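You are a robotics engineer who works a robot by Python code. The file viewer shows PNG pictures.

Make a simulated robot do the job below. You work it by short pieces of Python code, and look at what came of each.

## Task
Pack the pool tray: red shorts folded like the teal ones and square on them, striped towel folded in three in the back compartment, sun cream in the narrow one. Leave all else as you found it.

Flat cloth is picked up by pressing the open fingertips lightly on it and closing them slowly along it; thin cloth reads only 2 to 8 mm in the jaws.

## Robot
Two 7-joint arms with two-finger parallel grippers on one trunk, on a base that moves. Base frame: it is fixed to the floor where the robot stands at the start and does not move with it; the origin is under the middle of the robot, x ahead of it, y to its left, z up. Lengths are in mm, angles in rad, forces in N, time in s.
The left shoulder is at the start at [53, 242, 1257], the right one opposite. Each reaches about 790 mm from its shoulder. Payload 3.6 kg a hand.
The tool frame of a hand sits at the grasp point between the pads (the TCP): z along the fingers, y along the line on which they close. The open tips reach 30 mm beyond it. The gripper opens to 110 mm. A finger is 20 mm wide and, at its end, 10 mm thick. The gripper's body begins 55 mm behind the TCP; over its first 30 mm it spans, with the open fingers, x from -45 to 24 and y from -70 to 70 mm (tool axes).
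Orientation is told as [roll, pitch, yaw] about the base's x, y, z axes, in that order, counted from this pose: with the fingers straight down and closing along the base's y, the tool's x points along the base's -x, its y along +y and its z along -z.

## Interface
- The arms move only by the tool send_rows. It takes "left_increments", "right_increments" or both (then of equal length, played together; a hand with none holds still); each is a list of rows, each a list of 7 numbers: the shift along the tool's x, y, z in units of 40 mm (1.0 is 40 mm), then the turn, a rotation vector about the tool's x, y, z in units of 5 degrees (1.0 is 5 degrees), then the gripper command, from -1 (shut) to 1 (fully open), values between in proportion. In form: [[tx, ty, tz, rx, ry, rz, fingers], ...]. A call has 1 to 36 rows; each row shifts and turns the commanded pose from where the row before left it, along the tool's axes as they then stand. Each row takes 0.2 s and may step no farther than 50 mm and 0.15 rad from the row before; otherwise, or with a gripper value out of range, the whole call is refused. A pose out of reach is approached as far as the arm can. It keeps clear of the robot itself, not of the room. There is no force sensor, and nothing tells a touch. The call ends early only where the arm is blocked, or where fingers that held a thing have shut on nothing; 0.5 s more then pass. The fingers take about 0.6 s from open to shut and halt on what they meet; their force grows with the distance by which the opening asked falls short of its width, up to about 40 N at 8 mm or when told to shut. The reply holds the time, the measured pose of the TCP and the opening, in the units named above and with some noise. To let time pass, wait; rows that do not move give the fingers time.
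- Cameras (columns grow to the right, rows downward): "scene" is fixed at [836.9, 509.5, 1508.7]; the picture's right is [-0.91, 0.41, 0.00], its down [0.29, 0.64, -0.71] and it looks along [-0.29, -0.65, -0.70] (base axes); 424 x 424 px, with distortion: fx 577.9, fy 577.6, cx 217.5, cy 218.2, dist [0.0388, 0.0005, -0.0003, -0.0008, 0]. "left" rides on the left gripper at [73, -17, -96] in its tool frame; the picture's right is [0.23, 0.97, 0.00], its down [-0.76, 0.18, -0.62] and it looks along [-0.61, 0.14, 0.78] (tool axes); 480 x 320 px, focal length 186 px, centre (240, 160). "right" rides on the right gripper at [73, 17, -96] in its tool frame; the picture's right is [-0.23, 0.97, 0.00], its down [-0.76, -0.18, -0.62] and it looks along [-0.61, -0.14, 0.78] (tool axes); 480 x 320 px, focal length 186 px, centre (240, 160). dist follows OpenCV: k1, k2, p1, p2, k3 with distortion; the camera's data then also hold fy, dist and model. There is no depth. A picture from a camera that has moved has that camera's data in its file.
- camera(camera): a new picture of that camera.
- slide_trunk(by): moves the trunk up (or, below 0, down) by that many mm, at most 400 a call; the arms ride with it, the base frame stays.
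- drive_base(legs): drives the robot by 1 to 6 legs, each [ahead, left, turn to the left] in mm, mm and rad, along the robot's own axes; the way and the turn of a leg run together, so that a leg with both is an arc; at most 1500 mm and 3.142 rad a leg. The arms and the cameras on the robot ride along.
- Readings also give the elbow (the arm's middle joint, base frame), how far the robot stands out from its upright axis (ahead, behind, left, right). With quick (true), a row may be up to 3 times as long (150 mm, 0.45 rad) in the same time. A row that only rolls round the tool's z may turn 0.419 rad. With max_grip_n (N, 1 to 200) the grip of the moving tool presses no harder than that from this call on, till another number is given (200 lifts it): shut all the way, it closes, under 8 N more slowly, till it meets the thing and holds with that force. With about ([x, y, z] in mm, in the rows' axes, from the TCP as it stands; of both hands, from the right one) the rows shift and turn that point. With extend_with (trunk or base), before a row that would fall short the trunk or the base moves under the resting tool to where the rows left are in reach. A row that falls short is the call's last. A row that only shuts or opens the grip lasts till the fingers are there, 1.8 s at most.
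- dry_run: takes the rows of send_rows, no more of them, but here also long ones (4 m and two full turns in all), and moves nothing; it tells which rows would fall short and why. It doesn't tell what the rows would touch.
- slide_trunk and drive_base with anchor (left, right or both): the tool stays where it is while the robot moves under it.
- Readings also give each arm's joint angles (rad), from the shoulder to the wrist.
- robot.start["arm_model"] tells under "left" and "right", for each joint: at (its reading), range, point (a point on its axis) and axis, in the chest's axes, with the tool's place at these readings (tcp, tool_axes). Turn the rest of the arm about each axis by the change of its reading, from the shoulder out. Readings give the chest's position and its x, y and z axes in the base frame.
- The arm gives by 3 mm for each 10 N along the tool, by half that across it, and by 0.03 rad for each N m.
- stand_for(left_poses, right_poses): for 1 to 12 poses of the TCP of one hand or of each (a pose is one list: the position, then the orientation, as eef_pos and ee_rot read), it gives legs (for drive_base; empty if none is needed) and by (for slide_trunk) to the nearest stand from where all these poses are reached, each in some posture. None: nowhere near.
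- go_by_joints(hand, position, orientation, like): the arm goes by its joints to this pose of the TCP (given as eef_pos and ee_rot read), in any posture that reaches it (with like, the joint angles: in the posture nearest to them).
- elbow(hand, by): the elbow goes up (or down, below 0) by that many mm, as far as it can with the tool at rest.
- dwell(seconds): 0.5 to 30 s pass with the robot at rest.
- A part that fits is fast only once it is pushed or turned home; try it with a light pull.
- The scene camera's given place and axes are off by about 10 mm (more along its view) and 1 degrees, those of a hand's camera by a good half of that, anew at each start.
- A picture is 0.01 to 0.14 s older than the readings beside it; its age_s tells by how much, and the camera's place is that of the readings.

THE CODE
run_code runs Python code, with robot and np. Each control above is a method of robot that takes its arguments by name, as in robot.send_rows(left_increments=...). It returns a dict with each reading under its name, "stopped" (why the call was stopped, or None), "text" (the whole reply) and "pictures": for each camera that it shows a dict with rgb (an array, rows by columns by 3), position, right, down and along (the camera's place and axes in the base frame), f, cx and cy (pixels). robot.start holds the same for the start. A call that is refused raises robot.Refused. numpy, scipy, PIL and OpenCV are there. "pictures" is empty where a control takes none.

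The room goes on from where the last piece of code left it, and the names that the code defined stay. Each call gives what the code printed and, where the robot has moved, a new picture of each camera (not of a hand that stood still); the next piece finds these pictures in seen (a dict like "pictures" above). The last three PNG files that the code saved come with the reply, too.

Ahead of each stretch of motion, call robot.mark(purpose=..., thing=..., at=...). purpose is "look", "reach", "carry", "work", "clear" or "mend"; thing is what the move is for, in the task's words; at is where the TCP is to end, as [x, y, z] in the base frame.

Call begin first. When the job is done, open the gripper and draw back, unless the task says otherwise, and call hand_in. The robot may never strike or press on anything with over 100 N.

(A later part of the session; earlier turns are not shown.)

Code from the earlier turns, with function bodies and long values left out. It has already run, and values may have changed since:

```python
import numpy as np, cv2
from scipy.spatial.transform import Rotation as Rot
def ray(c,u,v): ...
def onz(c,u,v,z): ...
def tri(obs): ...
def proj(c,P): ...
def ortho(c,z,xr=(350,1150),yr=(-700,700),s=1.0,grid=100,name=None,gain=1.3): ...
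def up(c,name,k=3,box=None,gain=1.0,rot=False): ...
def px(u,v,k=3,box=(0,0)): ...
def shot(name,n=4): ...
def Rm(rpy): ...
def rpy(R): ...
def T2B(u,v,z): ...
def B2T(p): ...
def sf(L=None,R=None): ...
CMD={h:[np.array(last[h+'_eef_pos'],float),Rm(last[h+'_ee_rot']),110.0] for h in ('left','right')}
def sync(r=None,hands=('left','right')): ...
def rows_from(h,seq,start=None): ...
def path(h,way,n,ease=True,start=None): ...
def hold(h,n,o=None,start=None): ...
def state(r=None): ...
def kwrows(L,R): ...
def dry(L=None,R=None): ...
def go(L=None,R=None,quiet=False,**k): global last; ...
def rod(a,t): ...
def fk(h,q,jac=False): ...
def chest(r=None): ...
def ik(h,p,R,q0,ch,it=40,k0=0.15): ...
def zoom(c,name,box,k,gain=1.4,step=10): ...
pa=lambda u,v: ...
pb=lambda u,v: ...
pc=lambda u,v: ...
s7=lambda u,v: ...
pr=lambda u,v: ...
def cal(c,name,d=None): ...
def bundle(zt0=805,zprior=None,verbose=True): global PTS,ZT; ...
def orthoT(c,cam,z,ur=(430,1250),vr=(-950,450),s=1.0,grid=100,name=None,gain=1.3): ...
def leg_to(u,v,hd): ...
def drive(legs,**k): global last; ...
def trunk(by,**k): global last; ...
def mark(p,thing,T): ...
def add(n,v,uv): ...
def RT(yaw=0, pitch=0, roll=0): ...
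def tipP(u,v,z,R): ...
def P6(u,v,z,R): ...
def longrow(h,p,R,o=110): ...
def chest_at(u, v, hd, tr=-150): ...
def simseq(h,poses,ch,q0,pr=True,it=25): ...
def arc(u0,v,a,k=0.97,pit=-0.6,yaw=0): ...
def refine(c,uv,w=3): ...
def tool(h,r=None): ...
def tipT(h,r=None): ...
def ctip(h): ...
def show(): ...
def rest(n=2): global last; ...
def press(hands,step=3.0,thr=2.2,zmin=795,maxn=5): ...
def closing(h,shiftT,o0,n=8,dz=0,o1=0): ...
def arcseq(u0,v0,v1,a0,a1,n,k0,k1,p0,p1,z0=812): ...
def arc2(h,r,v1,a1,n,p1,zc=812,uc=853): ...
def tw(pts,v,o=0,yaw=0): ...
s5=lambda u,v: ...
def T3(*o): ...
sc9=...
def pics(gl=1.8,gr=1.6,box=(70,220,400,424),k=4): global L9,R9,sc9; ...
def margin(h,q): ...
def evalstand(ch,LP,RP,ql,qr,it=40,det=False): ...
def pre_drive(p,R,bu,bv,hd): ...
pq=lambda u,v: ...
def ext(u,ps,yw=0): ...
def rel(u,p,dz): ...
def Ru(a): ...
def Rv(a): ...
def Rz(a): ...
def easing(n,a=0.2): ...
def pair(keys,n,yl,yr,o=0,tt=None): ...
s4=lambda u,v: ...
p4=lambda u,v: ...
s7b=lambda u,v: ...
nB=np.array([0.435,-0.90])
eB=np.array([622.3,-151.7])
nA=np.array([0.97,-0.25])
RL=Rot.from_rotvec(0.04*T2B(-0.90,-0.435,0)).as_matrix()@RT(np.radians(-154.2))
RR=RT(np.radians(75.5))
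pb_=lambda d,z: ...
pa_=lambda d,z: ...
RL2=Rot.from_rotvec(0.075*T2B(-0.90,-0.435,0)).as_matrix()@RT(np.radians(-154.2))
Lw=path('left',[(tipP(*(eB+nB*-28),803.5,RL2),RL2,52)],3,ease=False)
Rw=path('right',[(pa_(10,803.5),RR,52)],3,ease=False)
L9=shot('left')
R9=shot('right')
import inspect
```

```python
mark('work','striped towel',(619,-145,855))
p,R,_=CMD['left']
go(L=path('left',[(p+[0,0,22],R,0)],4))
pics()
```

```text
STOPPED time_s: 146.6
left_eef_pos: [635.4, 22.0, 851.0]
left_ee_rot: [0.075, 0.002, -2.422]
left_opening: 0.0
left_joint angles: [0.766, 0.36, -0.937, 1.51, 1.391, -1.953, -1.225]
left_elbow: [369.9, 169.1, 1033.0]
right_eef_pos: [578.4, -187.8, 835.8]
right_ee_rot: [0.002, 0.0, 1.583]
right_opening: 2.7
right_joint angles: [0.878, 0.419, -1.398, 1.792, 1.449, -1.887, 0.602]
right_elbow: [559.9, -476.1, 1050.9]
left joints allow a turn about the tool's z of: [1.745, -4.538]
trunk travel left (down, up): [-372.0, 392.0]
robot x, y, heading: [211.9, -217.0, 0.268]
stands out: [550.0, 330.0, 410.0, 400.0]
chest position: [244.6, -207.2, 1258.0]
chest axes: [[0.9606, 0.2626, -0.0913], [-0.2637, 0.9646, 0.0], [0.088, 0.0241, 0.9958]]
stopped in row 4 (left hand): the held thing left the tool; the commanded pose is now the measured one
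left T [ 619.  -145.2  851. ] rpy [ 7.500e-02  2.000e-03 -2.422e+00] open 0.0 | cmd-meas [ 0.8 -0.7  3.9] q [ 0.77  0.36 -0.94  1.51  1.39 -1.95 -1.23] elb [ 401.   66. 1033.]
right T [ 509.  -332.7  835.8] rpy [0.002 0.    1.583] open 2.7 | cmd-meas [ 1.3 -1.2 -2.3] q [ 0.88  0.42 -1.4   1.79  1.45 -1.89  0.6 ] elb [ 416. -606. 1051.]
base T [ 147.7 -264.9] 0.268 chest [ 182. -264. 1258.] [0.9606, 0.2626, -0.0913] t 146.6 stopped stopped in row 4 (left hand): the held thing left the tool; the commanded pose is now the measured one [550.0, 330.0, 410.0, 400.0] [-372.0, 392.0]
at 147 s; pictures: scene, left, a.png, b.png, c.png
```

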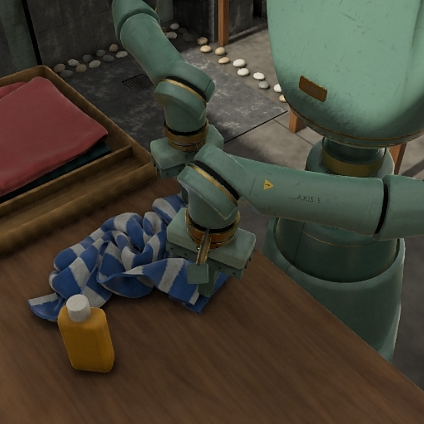

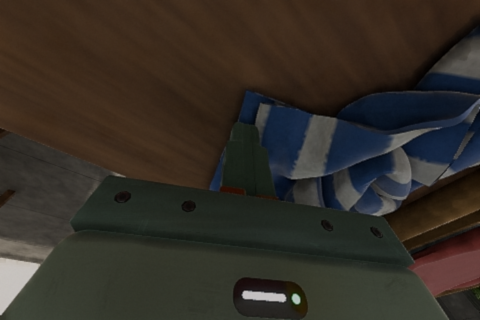

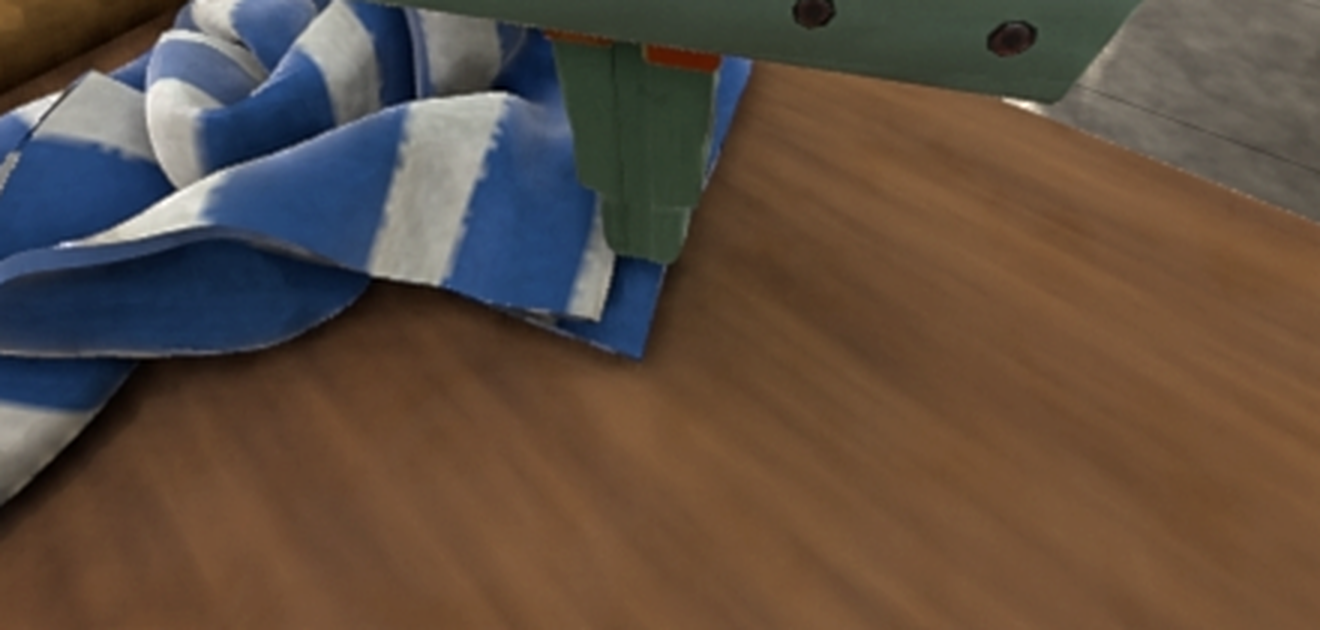

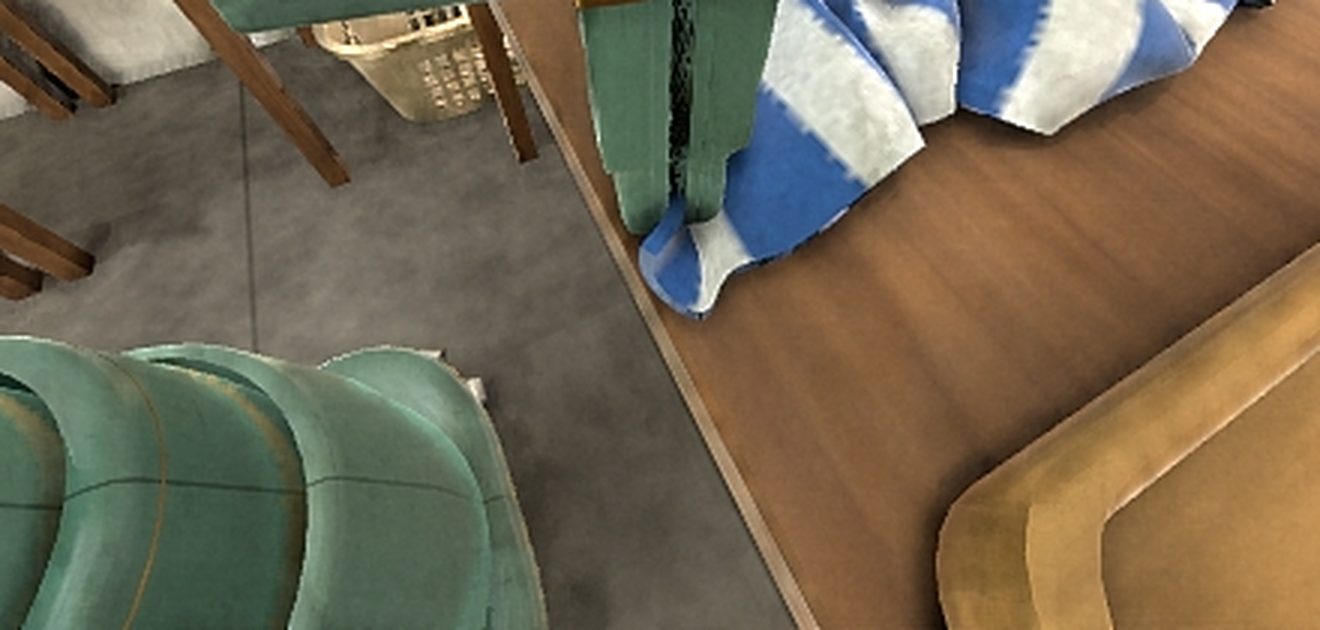

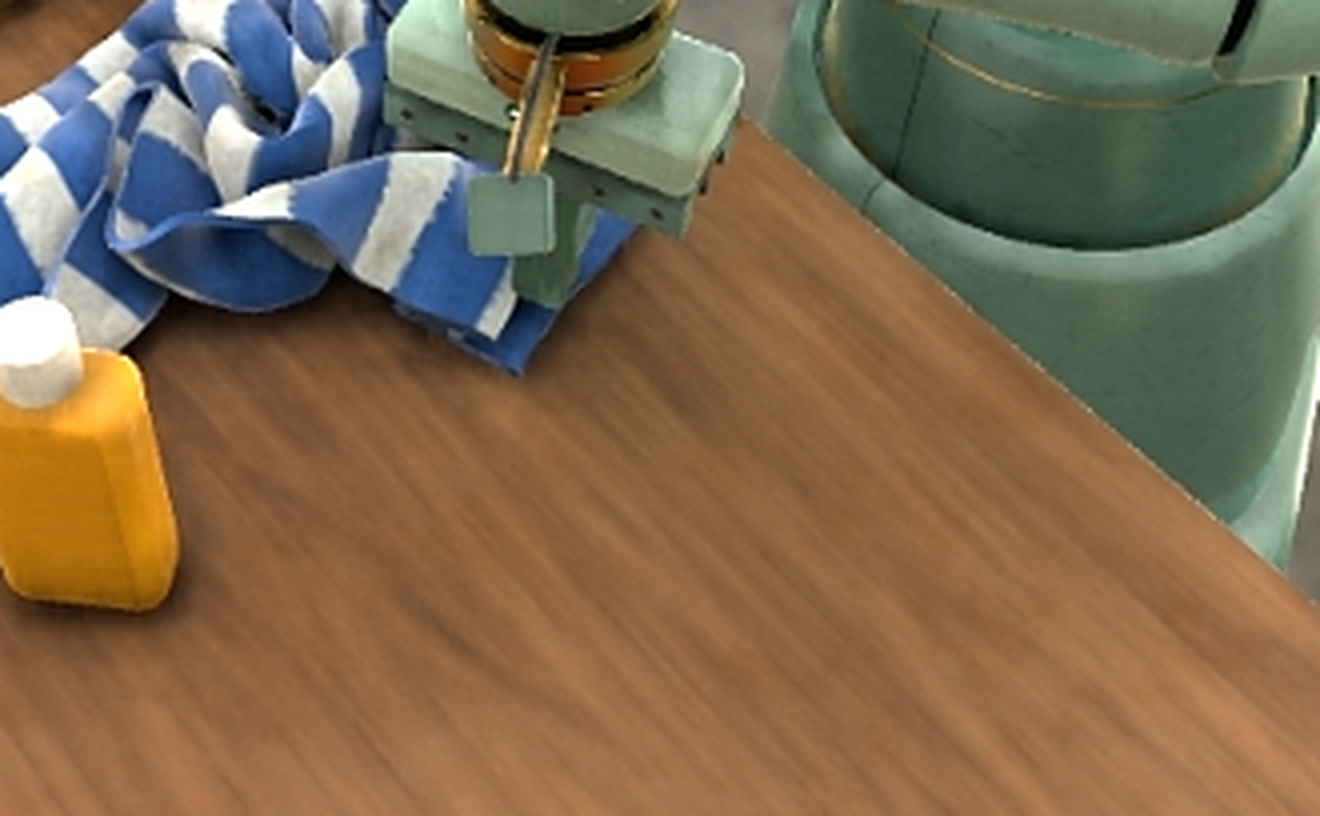

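```python
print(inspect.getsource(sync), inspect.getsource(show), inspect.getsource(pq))
orthoT(L9,'left',806,(540,720),(-260,-90),5,20,'a.png',1.9)
orthoT(sc9,'scene',806,(540,720),(-260,-90),5,20,'b.png',2.1)
show()
```

```text
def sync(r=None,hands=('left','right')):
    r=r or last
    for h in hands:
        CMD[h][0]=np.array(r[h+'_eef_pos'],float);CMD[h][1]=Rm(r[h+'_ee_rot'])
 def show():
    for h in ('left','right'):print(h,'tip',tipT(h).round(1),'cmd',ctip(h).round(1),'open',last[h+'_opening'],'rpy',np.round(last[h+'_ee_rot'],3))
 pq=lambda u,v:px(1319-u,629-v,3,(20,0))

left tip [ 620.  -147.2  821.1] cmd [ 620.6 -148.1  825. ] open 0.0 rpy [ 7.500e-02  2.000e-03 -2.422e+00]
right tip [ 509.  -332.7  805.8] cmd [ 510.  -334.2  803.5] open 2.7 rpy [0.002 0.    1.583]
at 147 s; pictures: a.png, b.png
```

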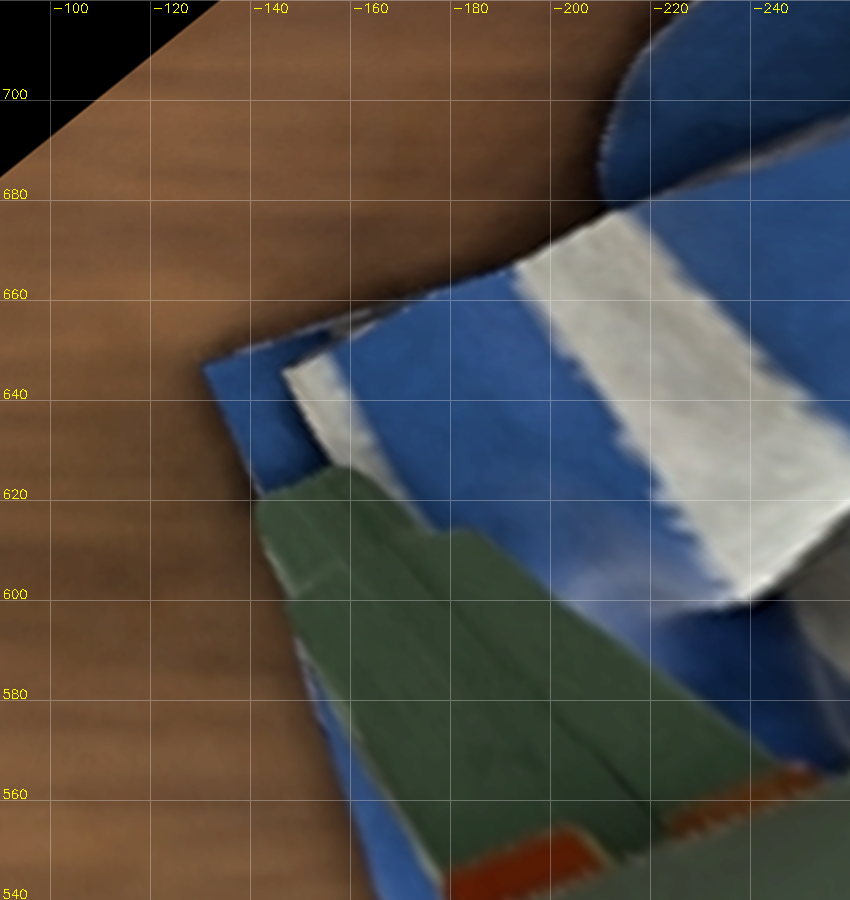

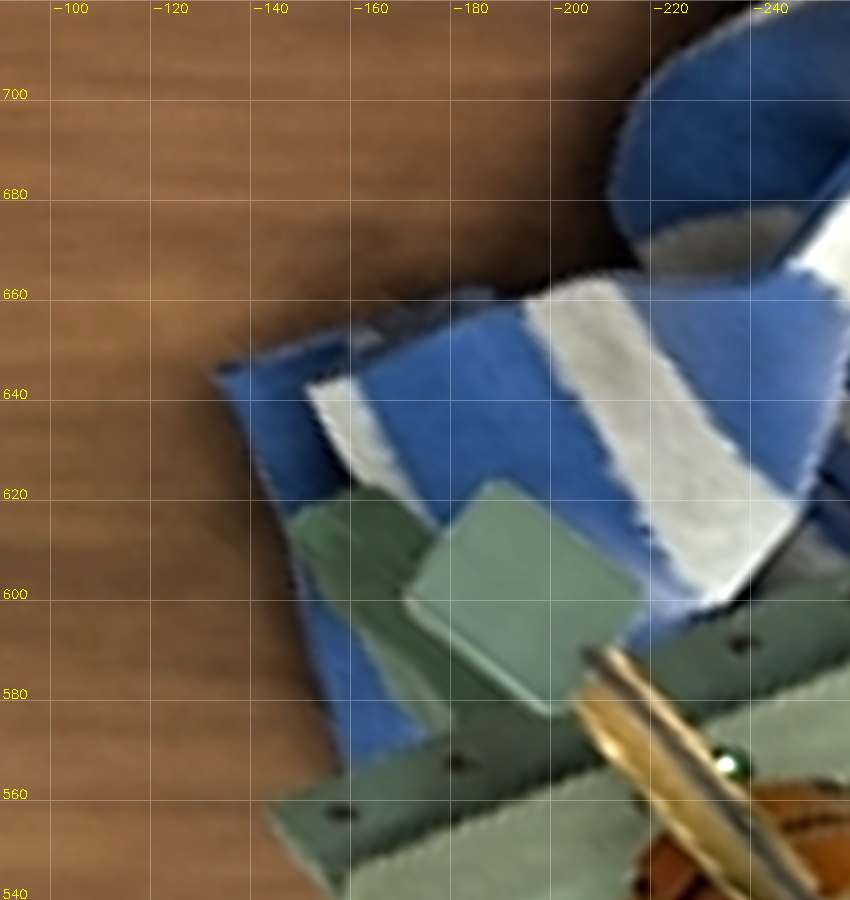

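```python
sync(hands=('left',))
RL3=RT(np.radians(-161));nB=np.array([0.326,-0.946])
mark('mend','striped towel',(607,-100,834))
p0=np.array([620.8,-142.8])
go(L=path('left',[(tipP(*p0,812,RL3),RL3,0),(tipP(*p0,803.5,RL3),RL3,0)],4),quiet=True);show()
pics()
```

```text
left tip [ 621.1 -142.8  805.2] cmd [ 620.8 -142.8  803.5] open 0.0 rpy [ 0.    -0.004 -2.548]
right tip [ 508.7 -332.8  806.4] cmd [ 510.  -334.2  803.5] open 2.7 rpy [0.002 0.    1.583]
at 148 s; pictures: scene, left, a.png, b.png, c.png
```

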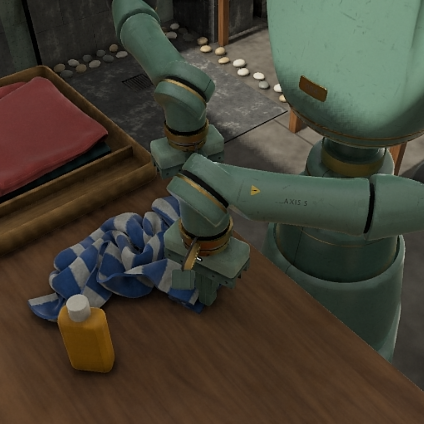

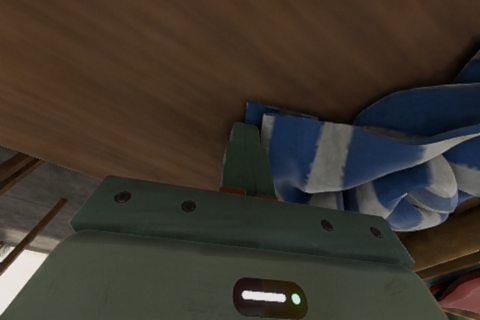

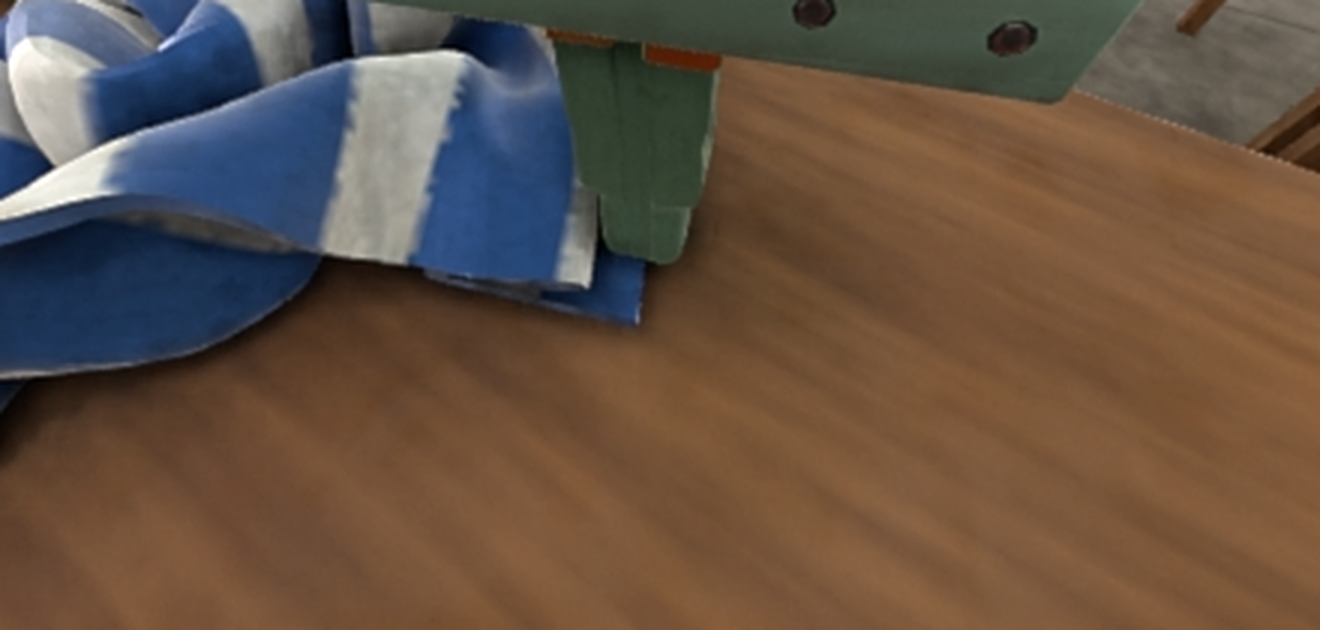

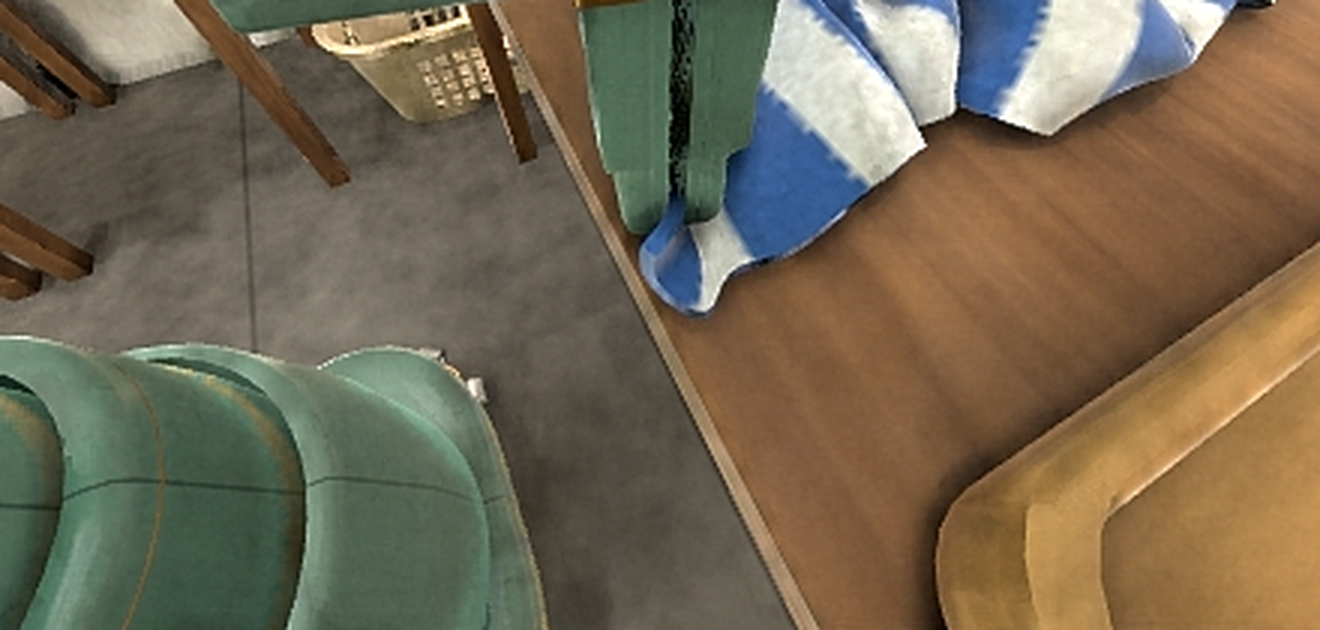

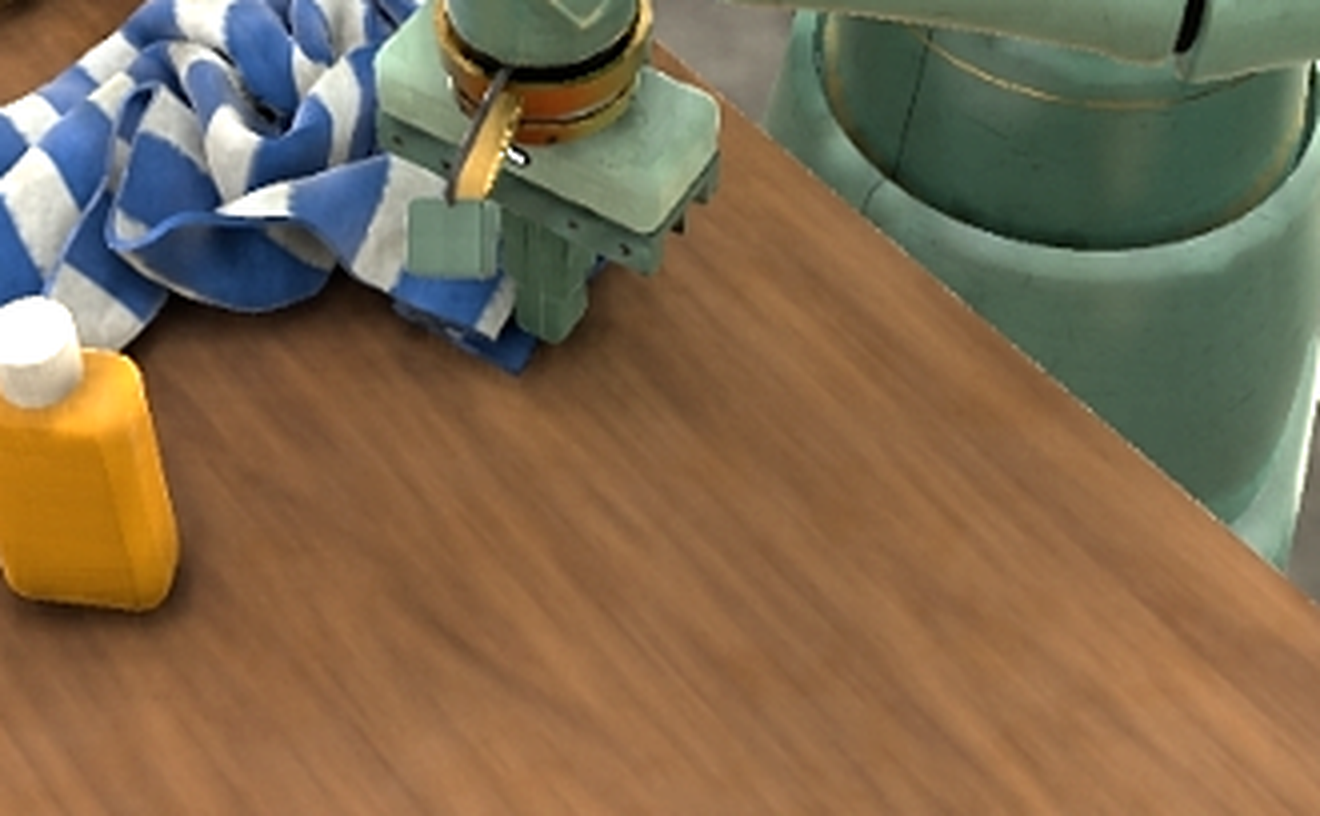

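```python
p1=p0-45*nB
go(L=path('left',[(tipP(*(p0-4*nB),802.8,RL3),RL3,0),(tipP(*p1,802.8,RL3),RL3,0)],7),quiet=True);show()
pics()
```

```text
left tip [ 606.6 -102.   804.9] cmd [ 606.1 -100.2  802.8] open 0.0 rpy [ 5.000e-03 -1.000e-03 -2.548e+00]
right tip [ 508.8 -333.   806.4] cmd [ 510.  -334.2  803.5] open 2.7 rpy [ 0.002 -0.002  1.583]
at 150 s; pictures: scene, left, a.png, b.png, c.png
```

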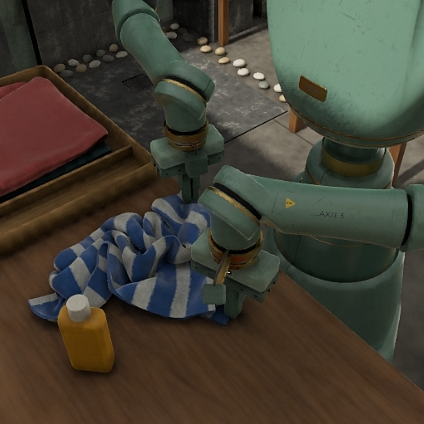

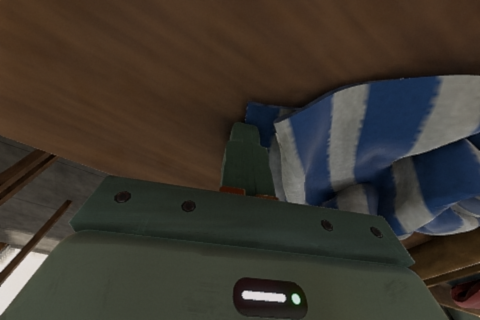

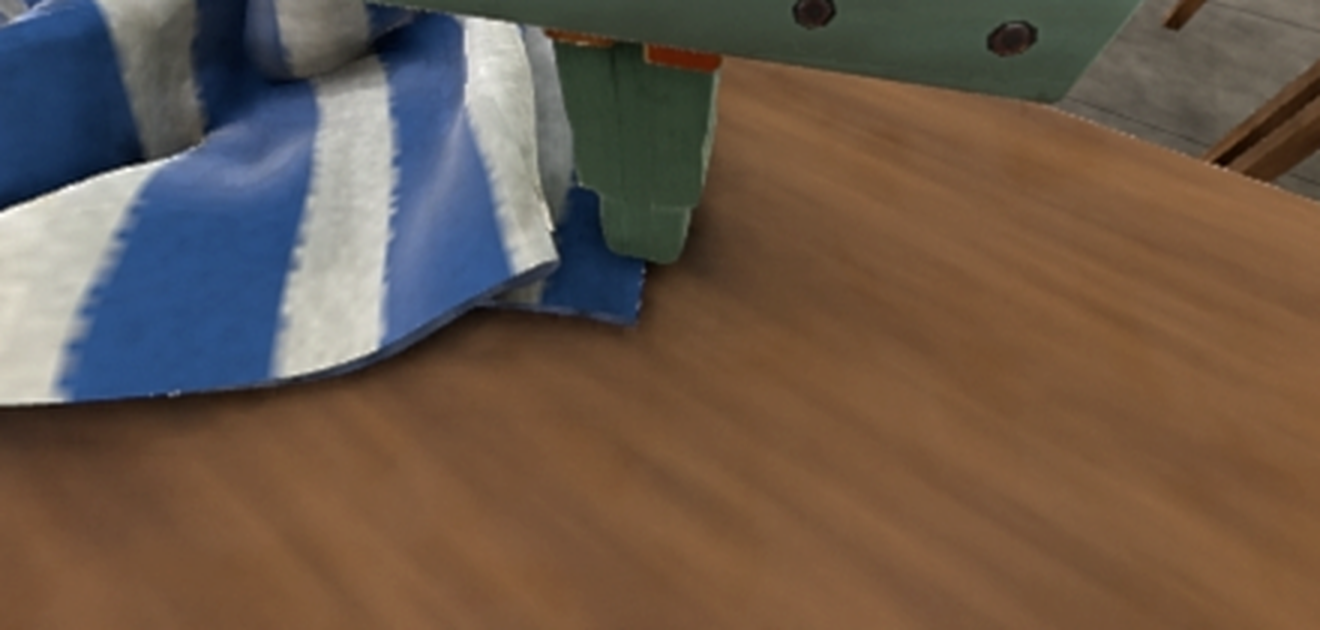

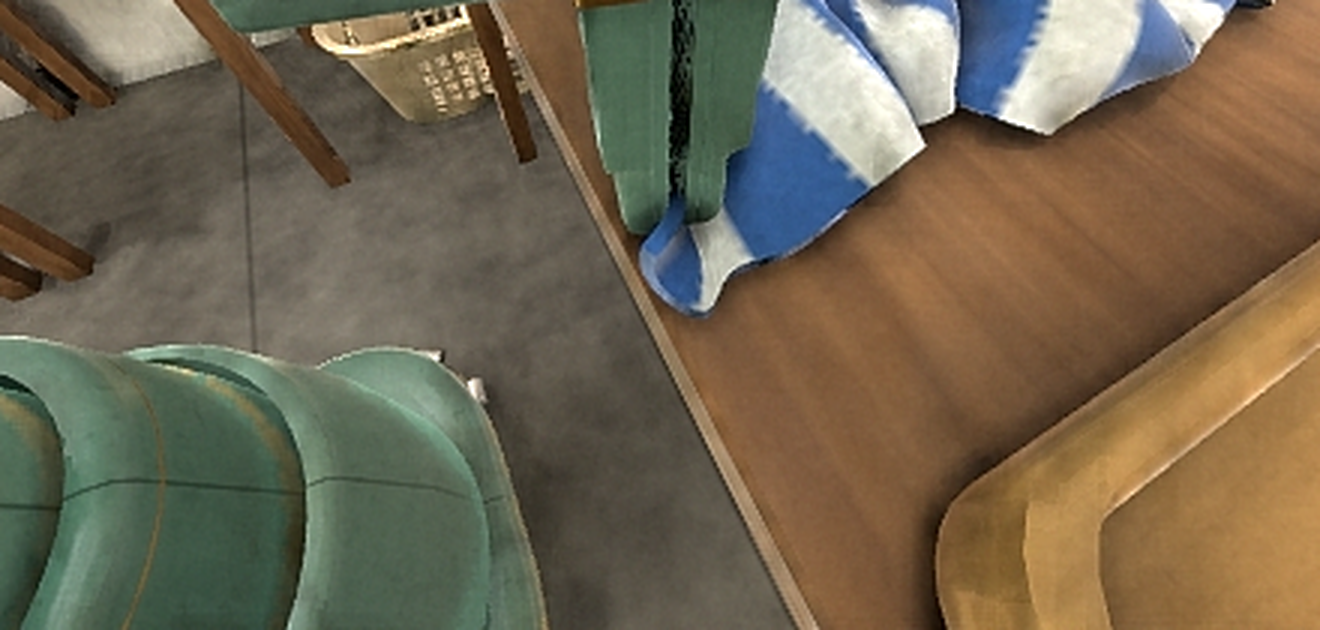

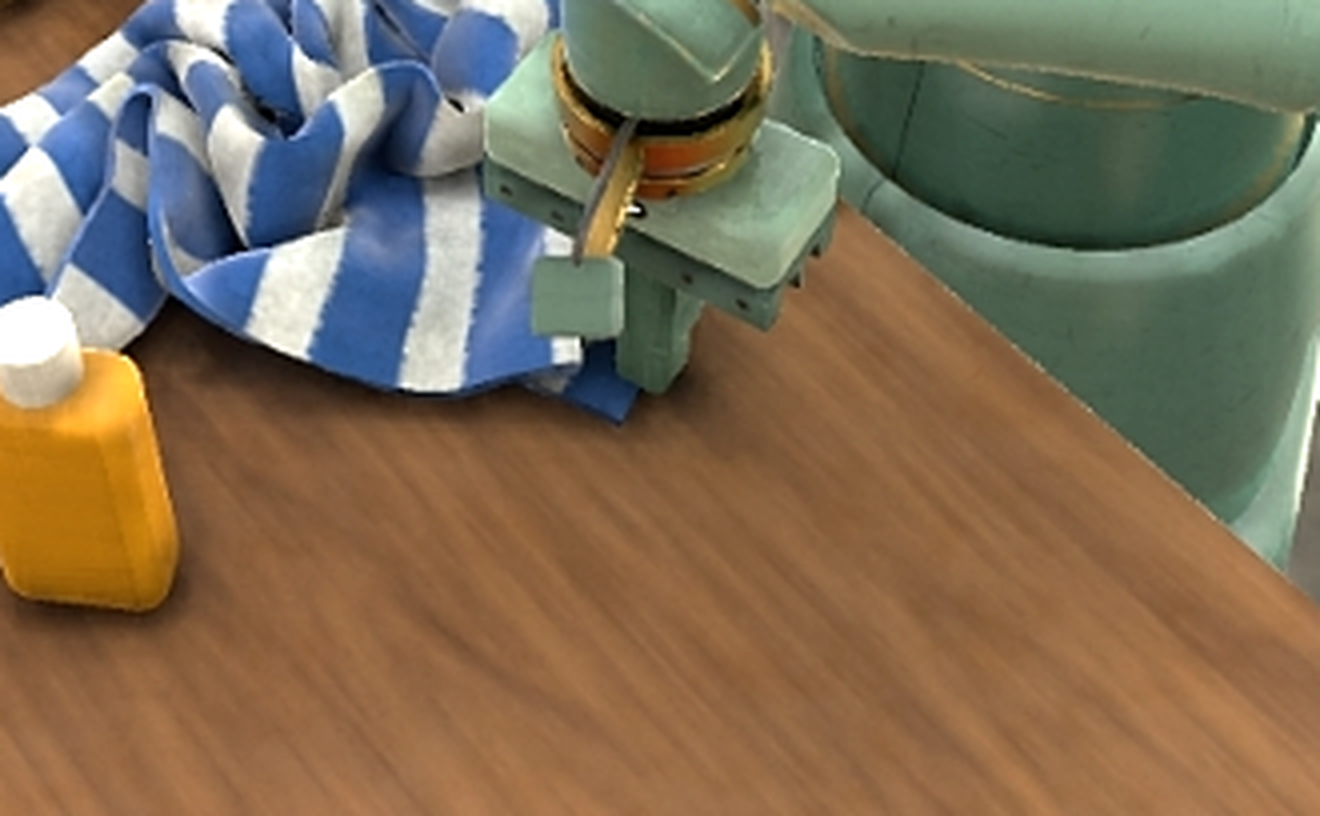

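```python
p2=p1+35*np.array([-0.5,0.866])
mark('mend','striped towel',(*p2,834))
go(L=path('left',[(tipP(*p2,802.8,RL3),RL3,0)],6),quiet=True);show()
pics()
```

```text
left tip [589.6 -71.2 804.9] cmd [588.6 -69.9 802.8] open 0.0 rpy [ 5.000e-03 -1.000e-03 -2.548e+00]
right tip [ 508.8 -332.8  806.3] cmd [ 510.  -334.2  803.5] open 2.7 rpy [ 0.002 -0.002  1.583]
at 151 s; pictures: scene, left, a.png, b.png, c.png
```

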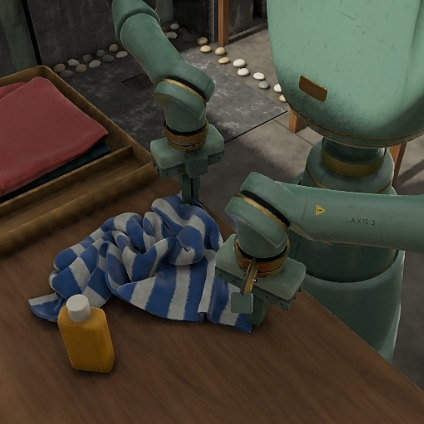

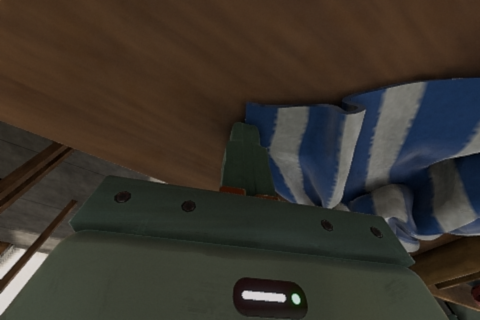

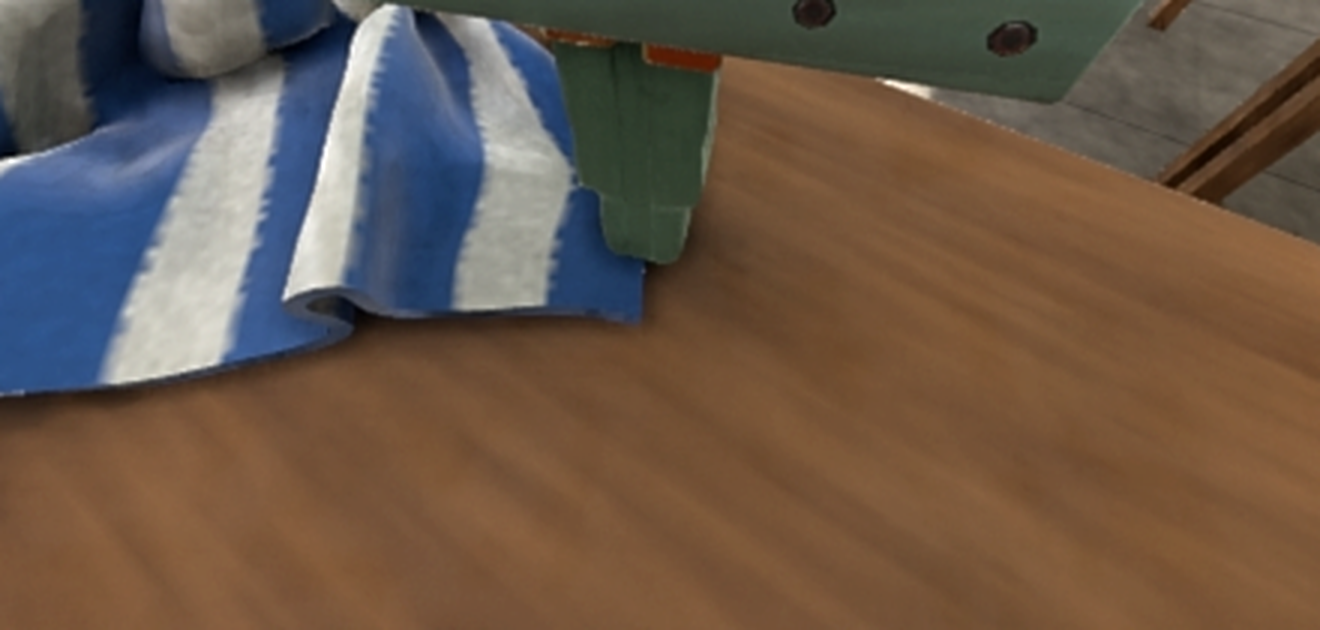

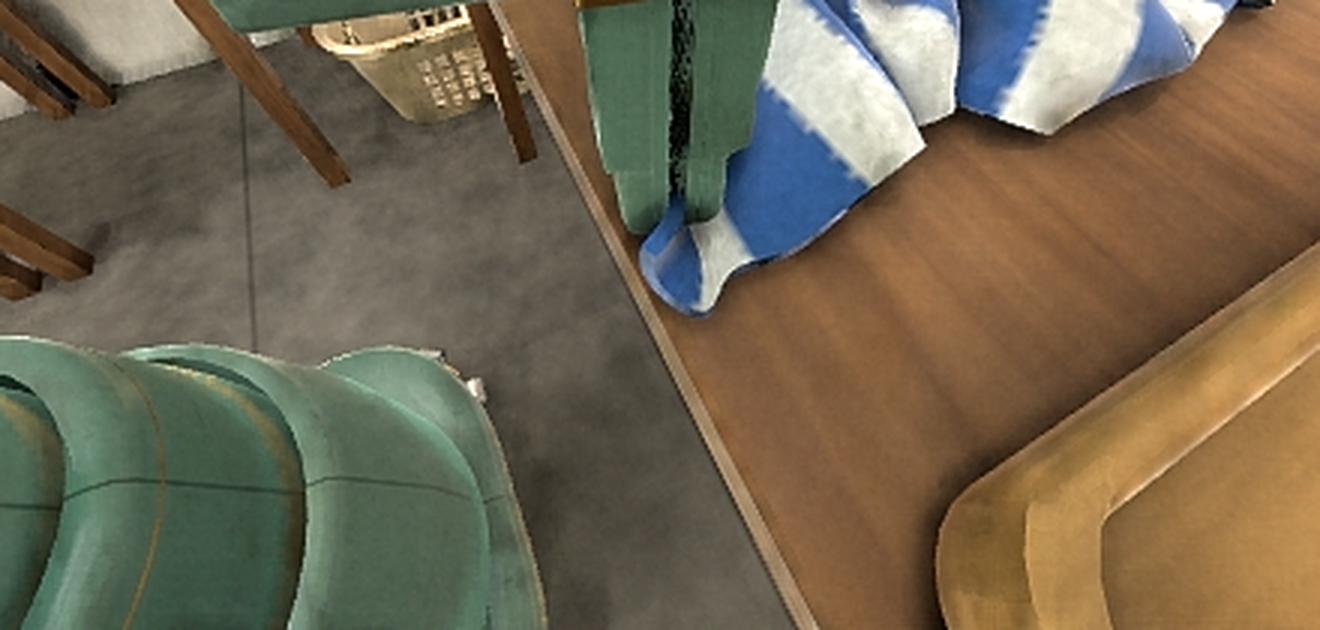

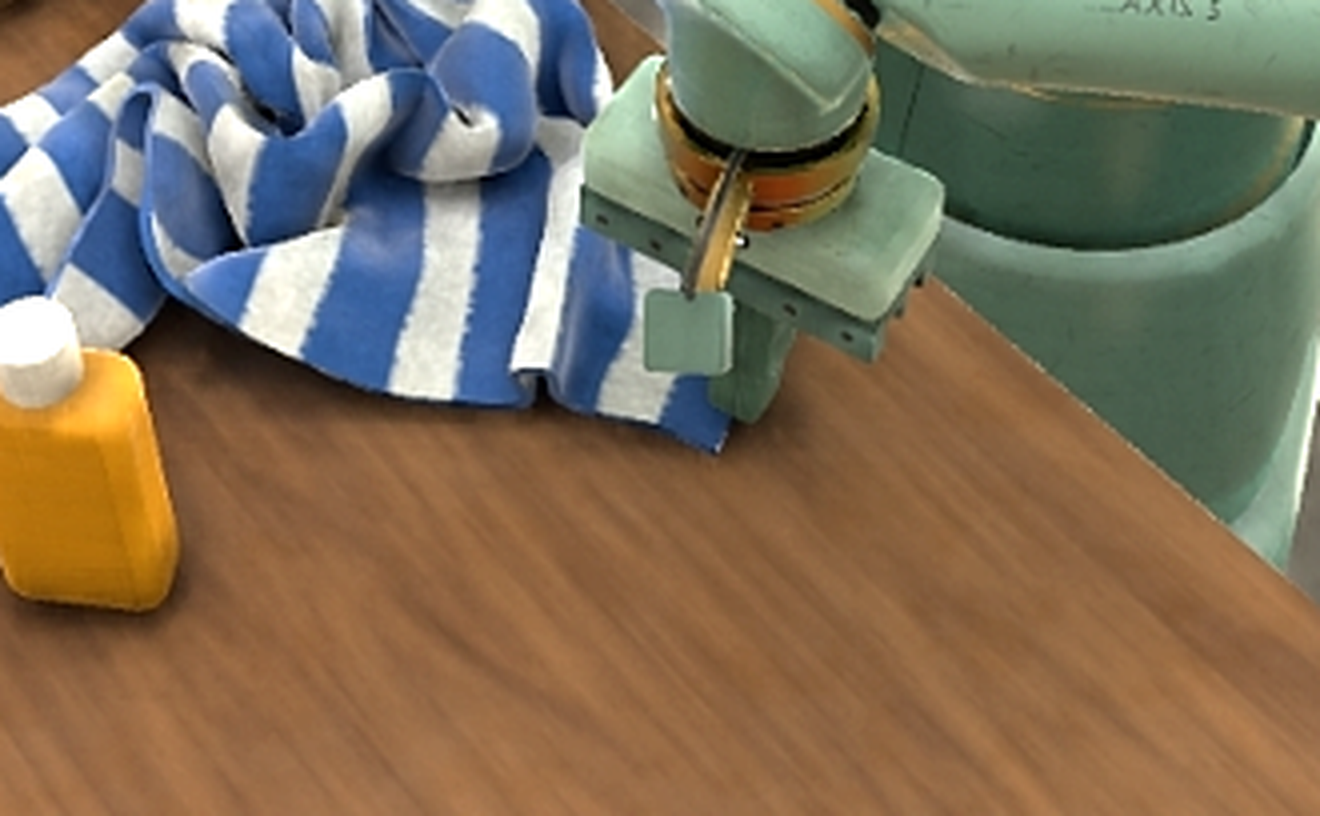

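```python
orthoT(L9,'left',806,(500,680),(-200,-30),5,20,'a.png',1.9)
orthoT(sc9,'scene',806,(500,680),(-200,-30),5,20,'b.png',2.1)
```

```text
at 151 s; pictures: a.png, b.png
```

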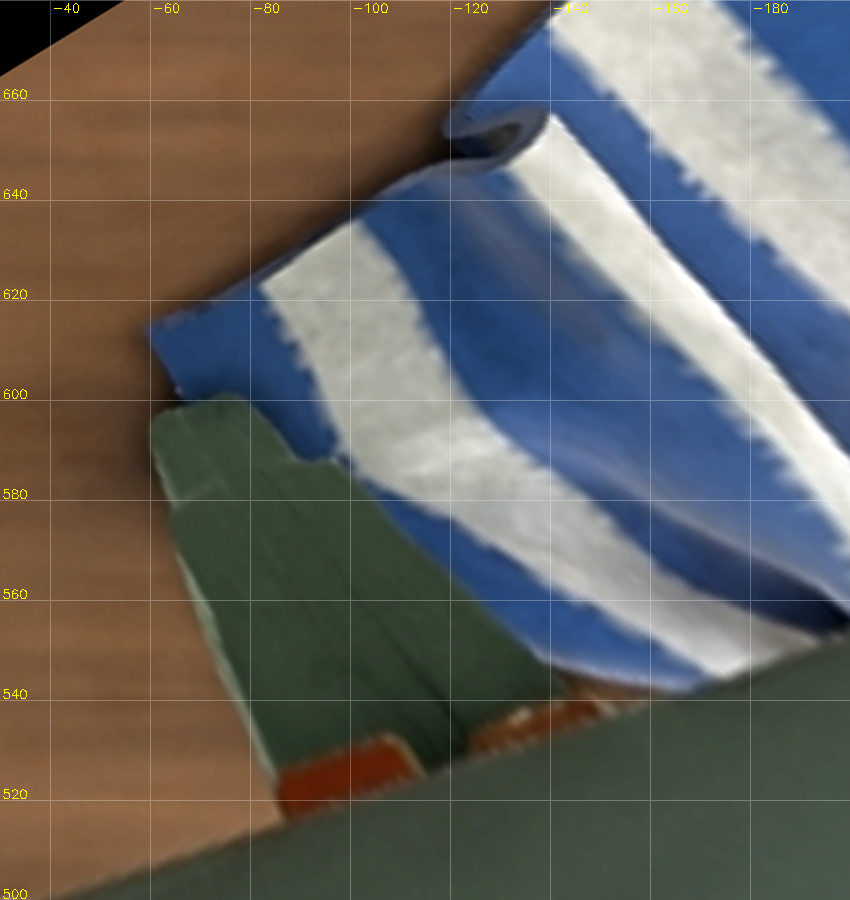

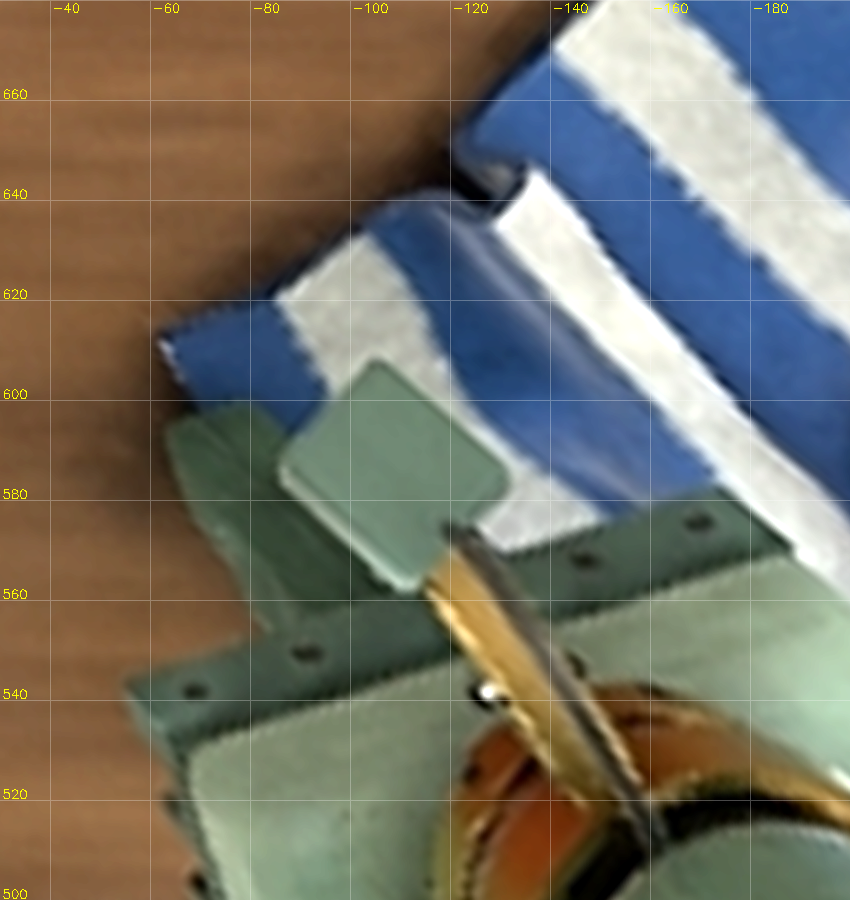

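```python
RL4=RT(np.radians(-156));nB=np.array([0.407,-0.914]);e0=np.array([590.4,-70.1])
c=e0+7*nB
mark('reach','striped towel',(*c,833))
go(L=path('left',[(tipP(*p2,815,RL3),RL3,0),(tipP(*(e0+3*nB),824,RL4),RL4,30),(tipP(*c,817,RL4),RL4,52),(tipP(*c,803,RL4),RL4,52)],8),quiet=True);show()
pics()
```

```text
left tip [593.9 -77.  804.8] cmd [593.2 -76.5 803. ] open 52.4 rpy [ 4.000e-03  2.000e-03 -2.461e+00]
right tip [ 508.8 -332.9  806.5] cmd [ 510.  -334.2  803.5] open 2.7 rpy [ 0.002 -0.002  1.583]
at 153 s; pictures: scene, left, a.png, b.png, c.png
```

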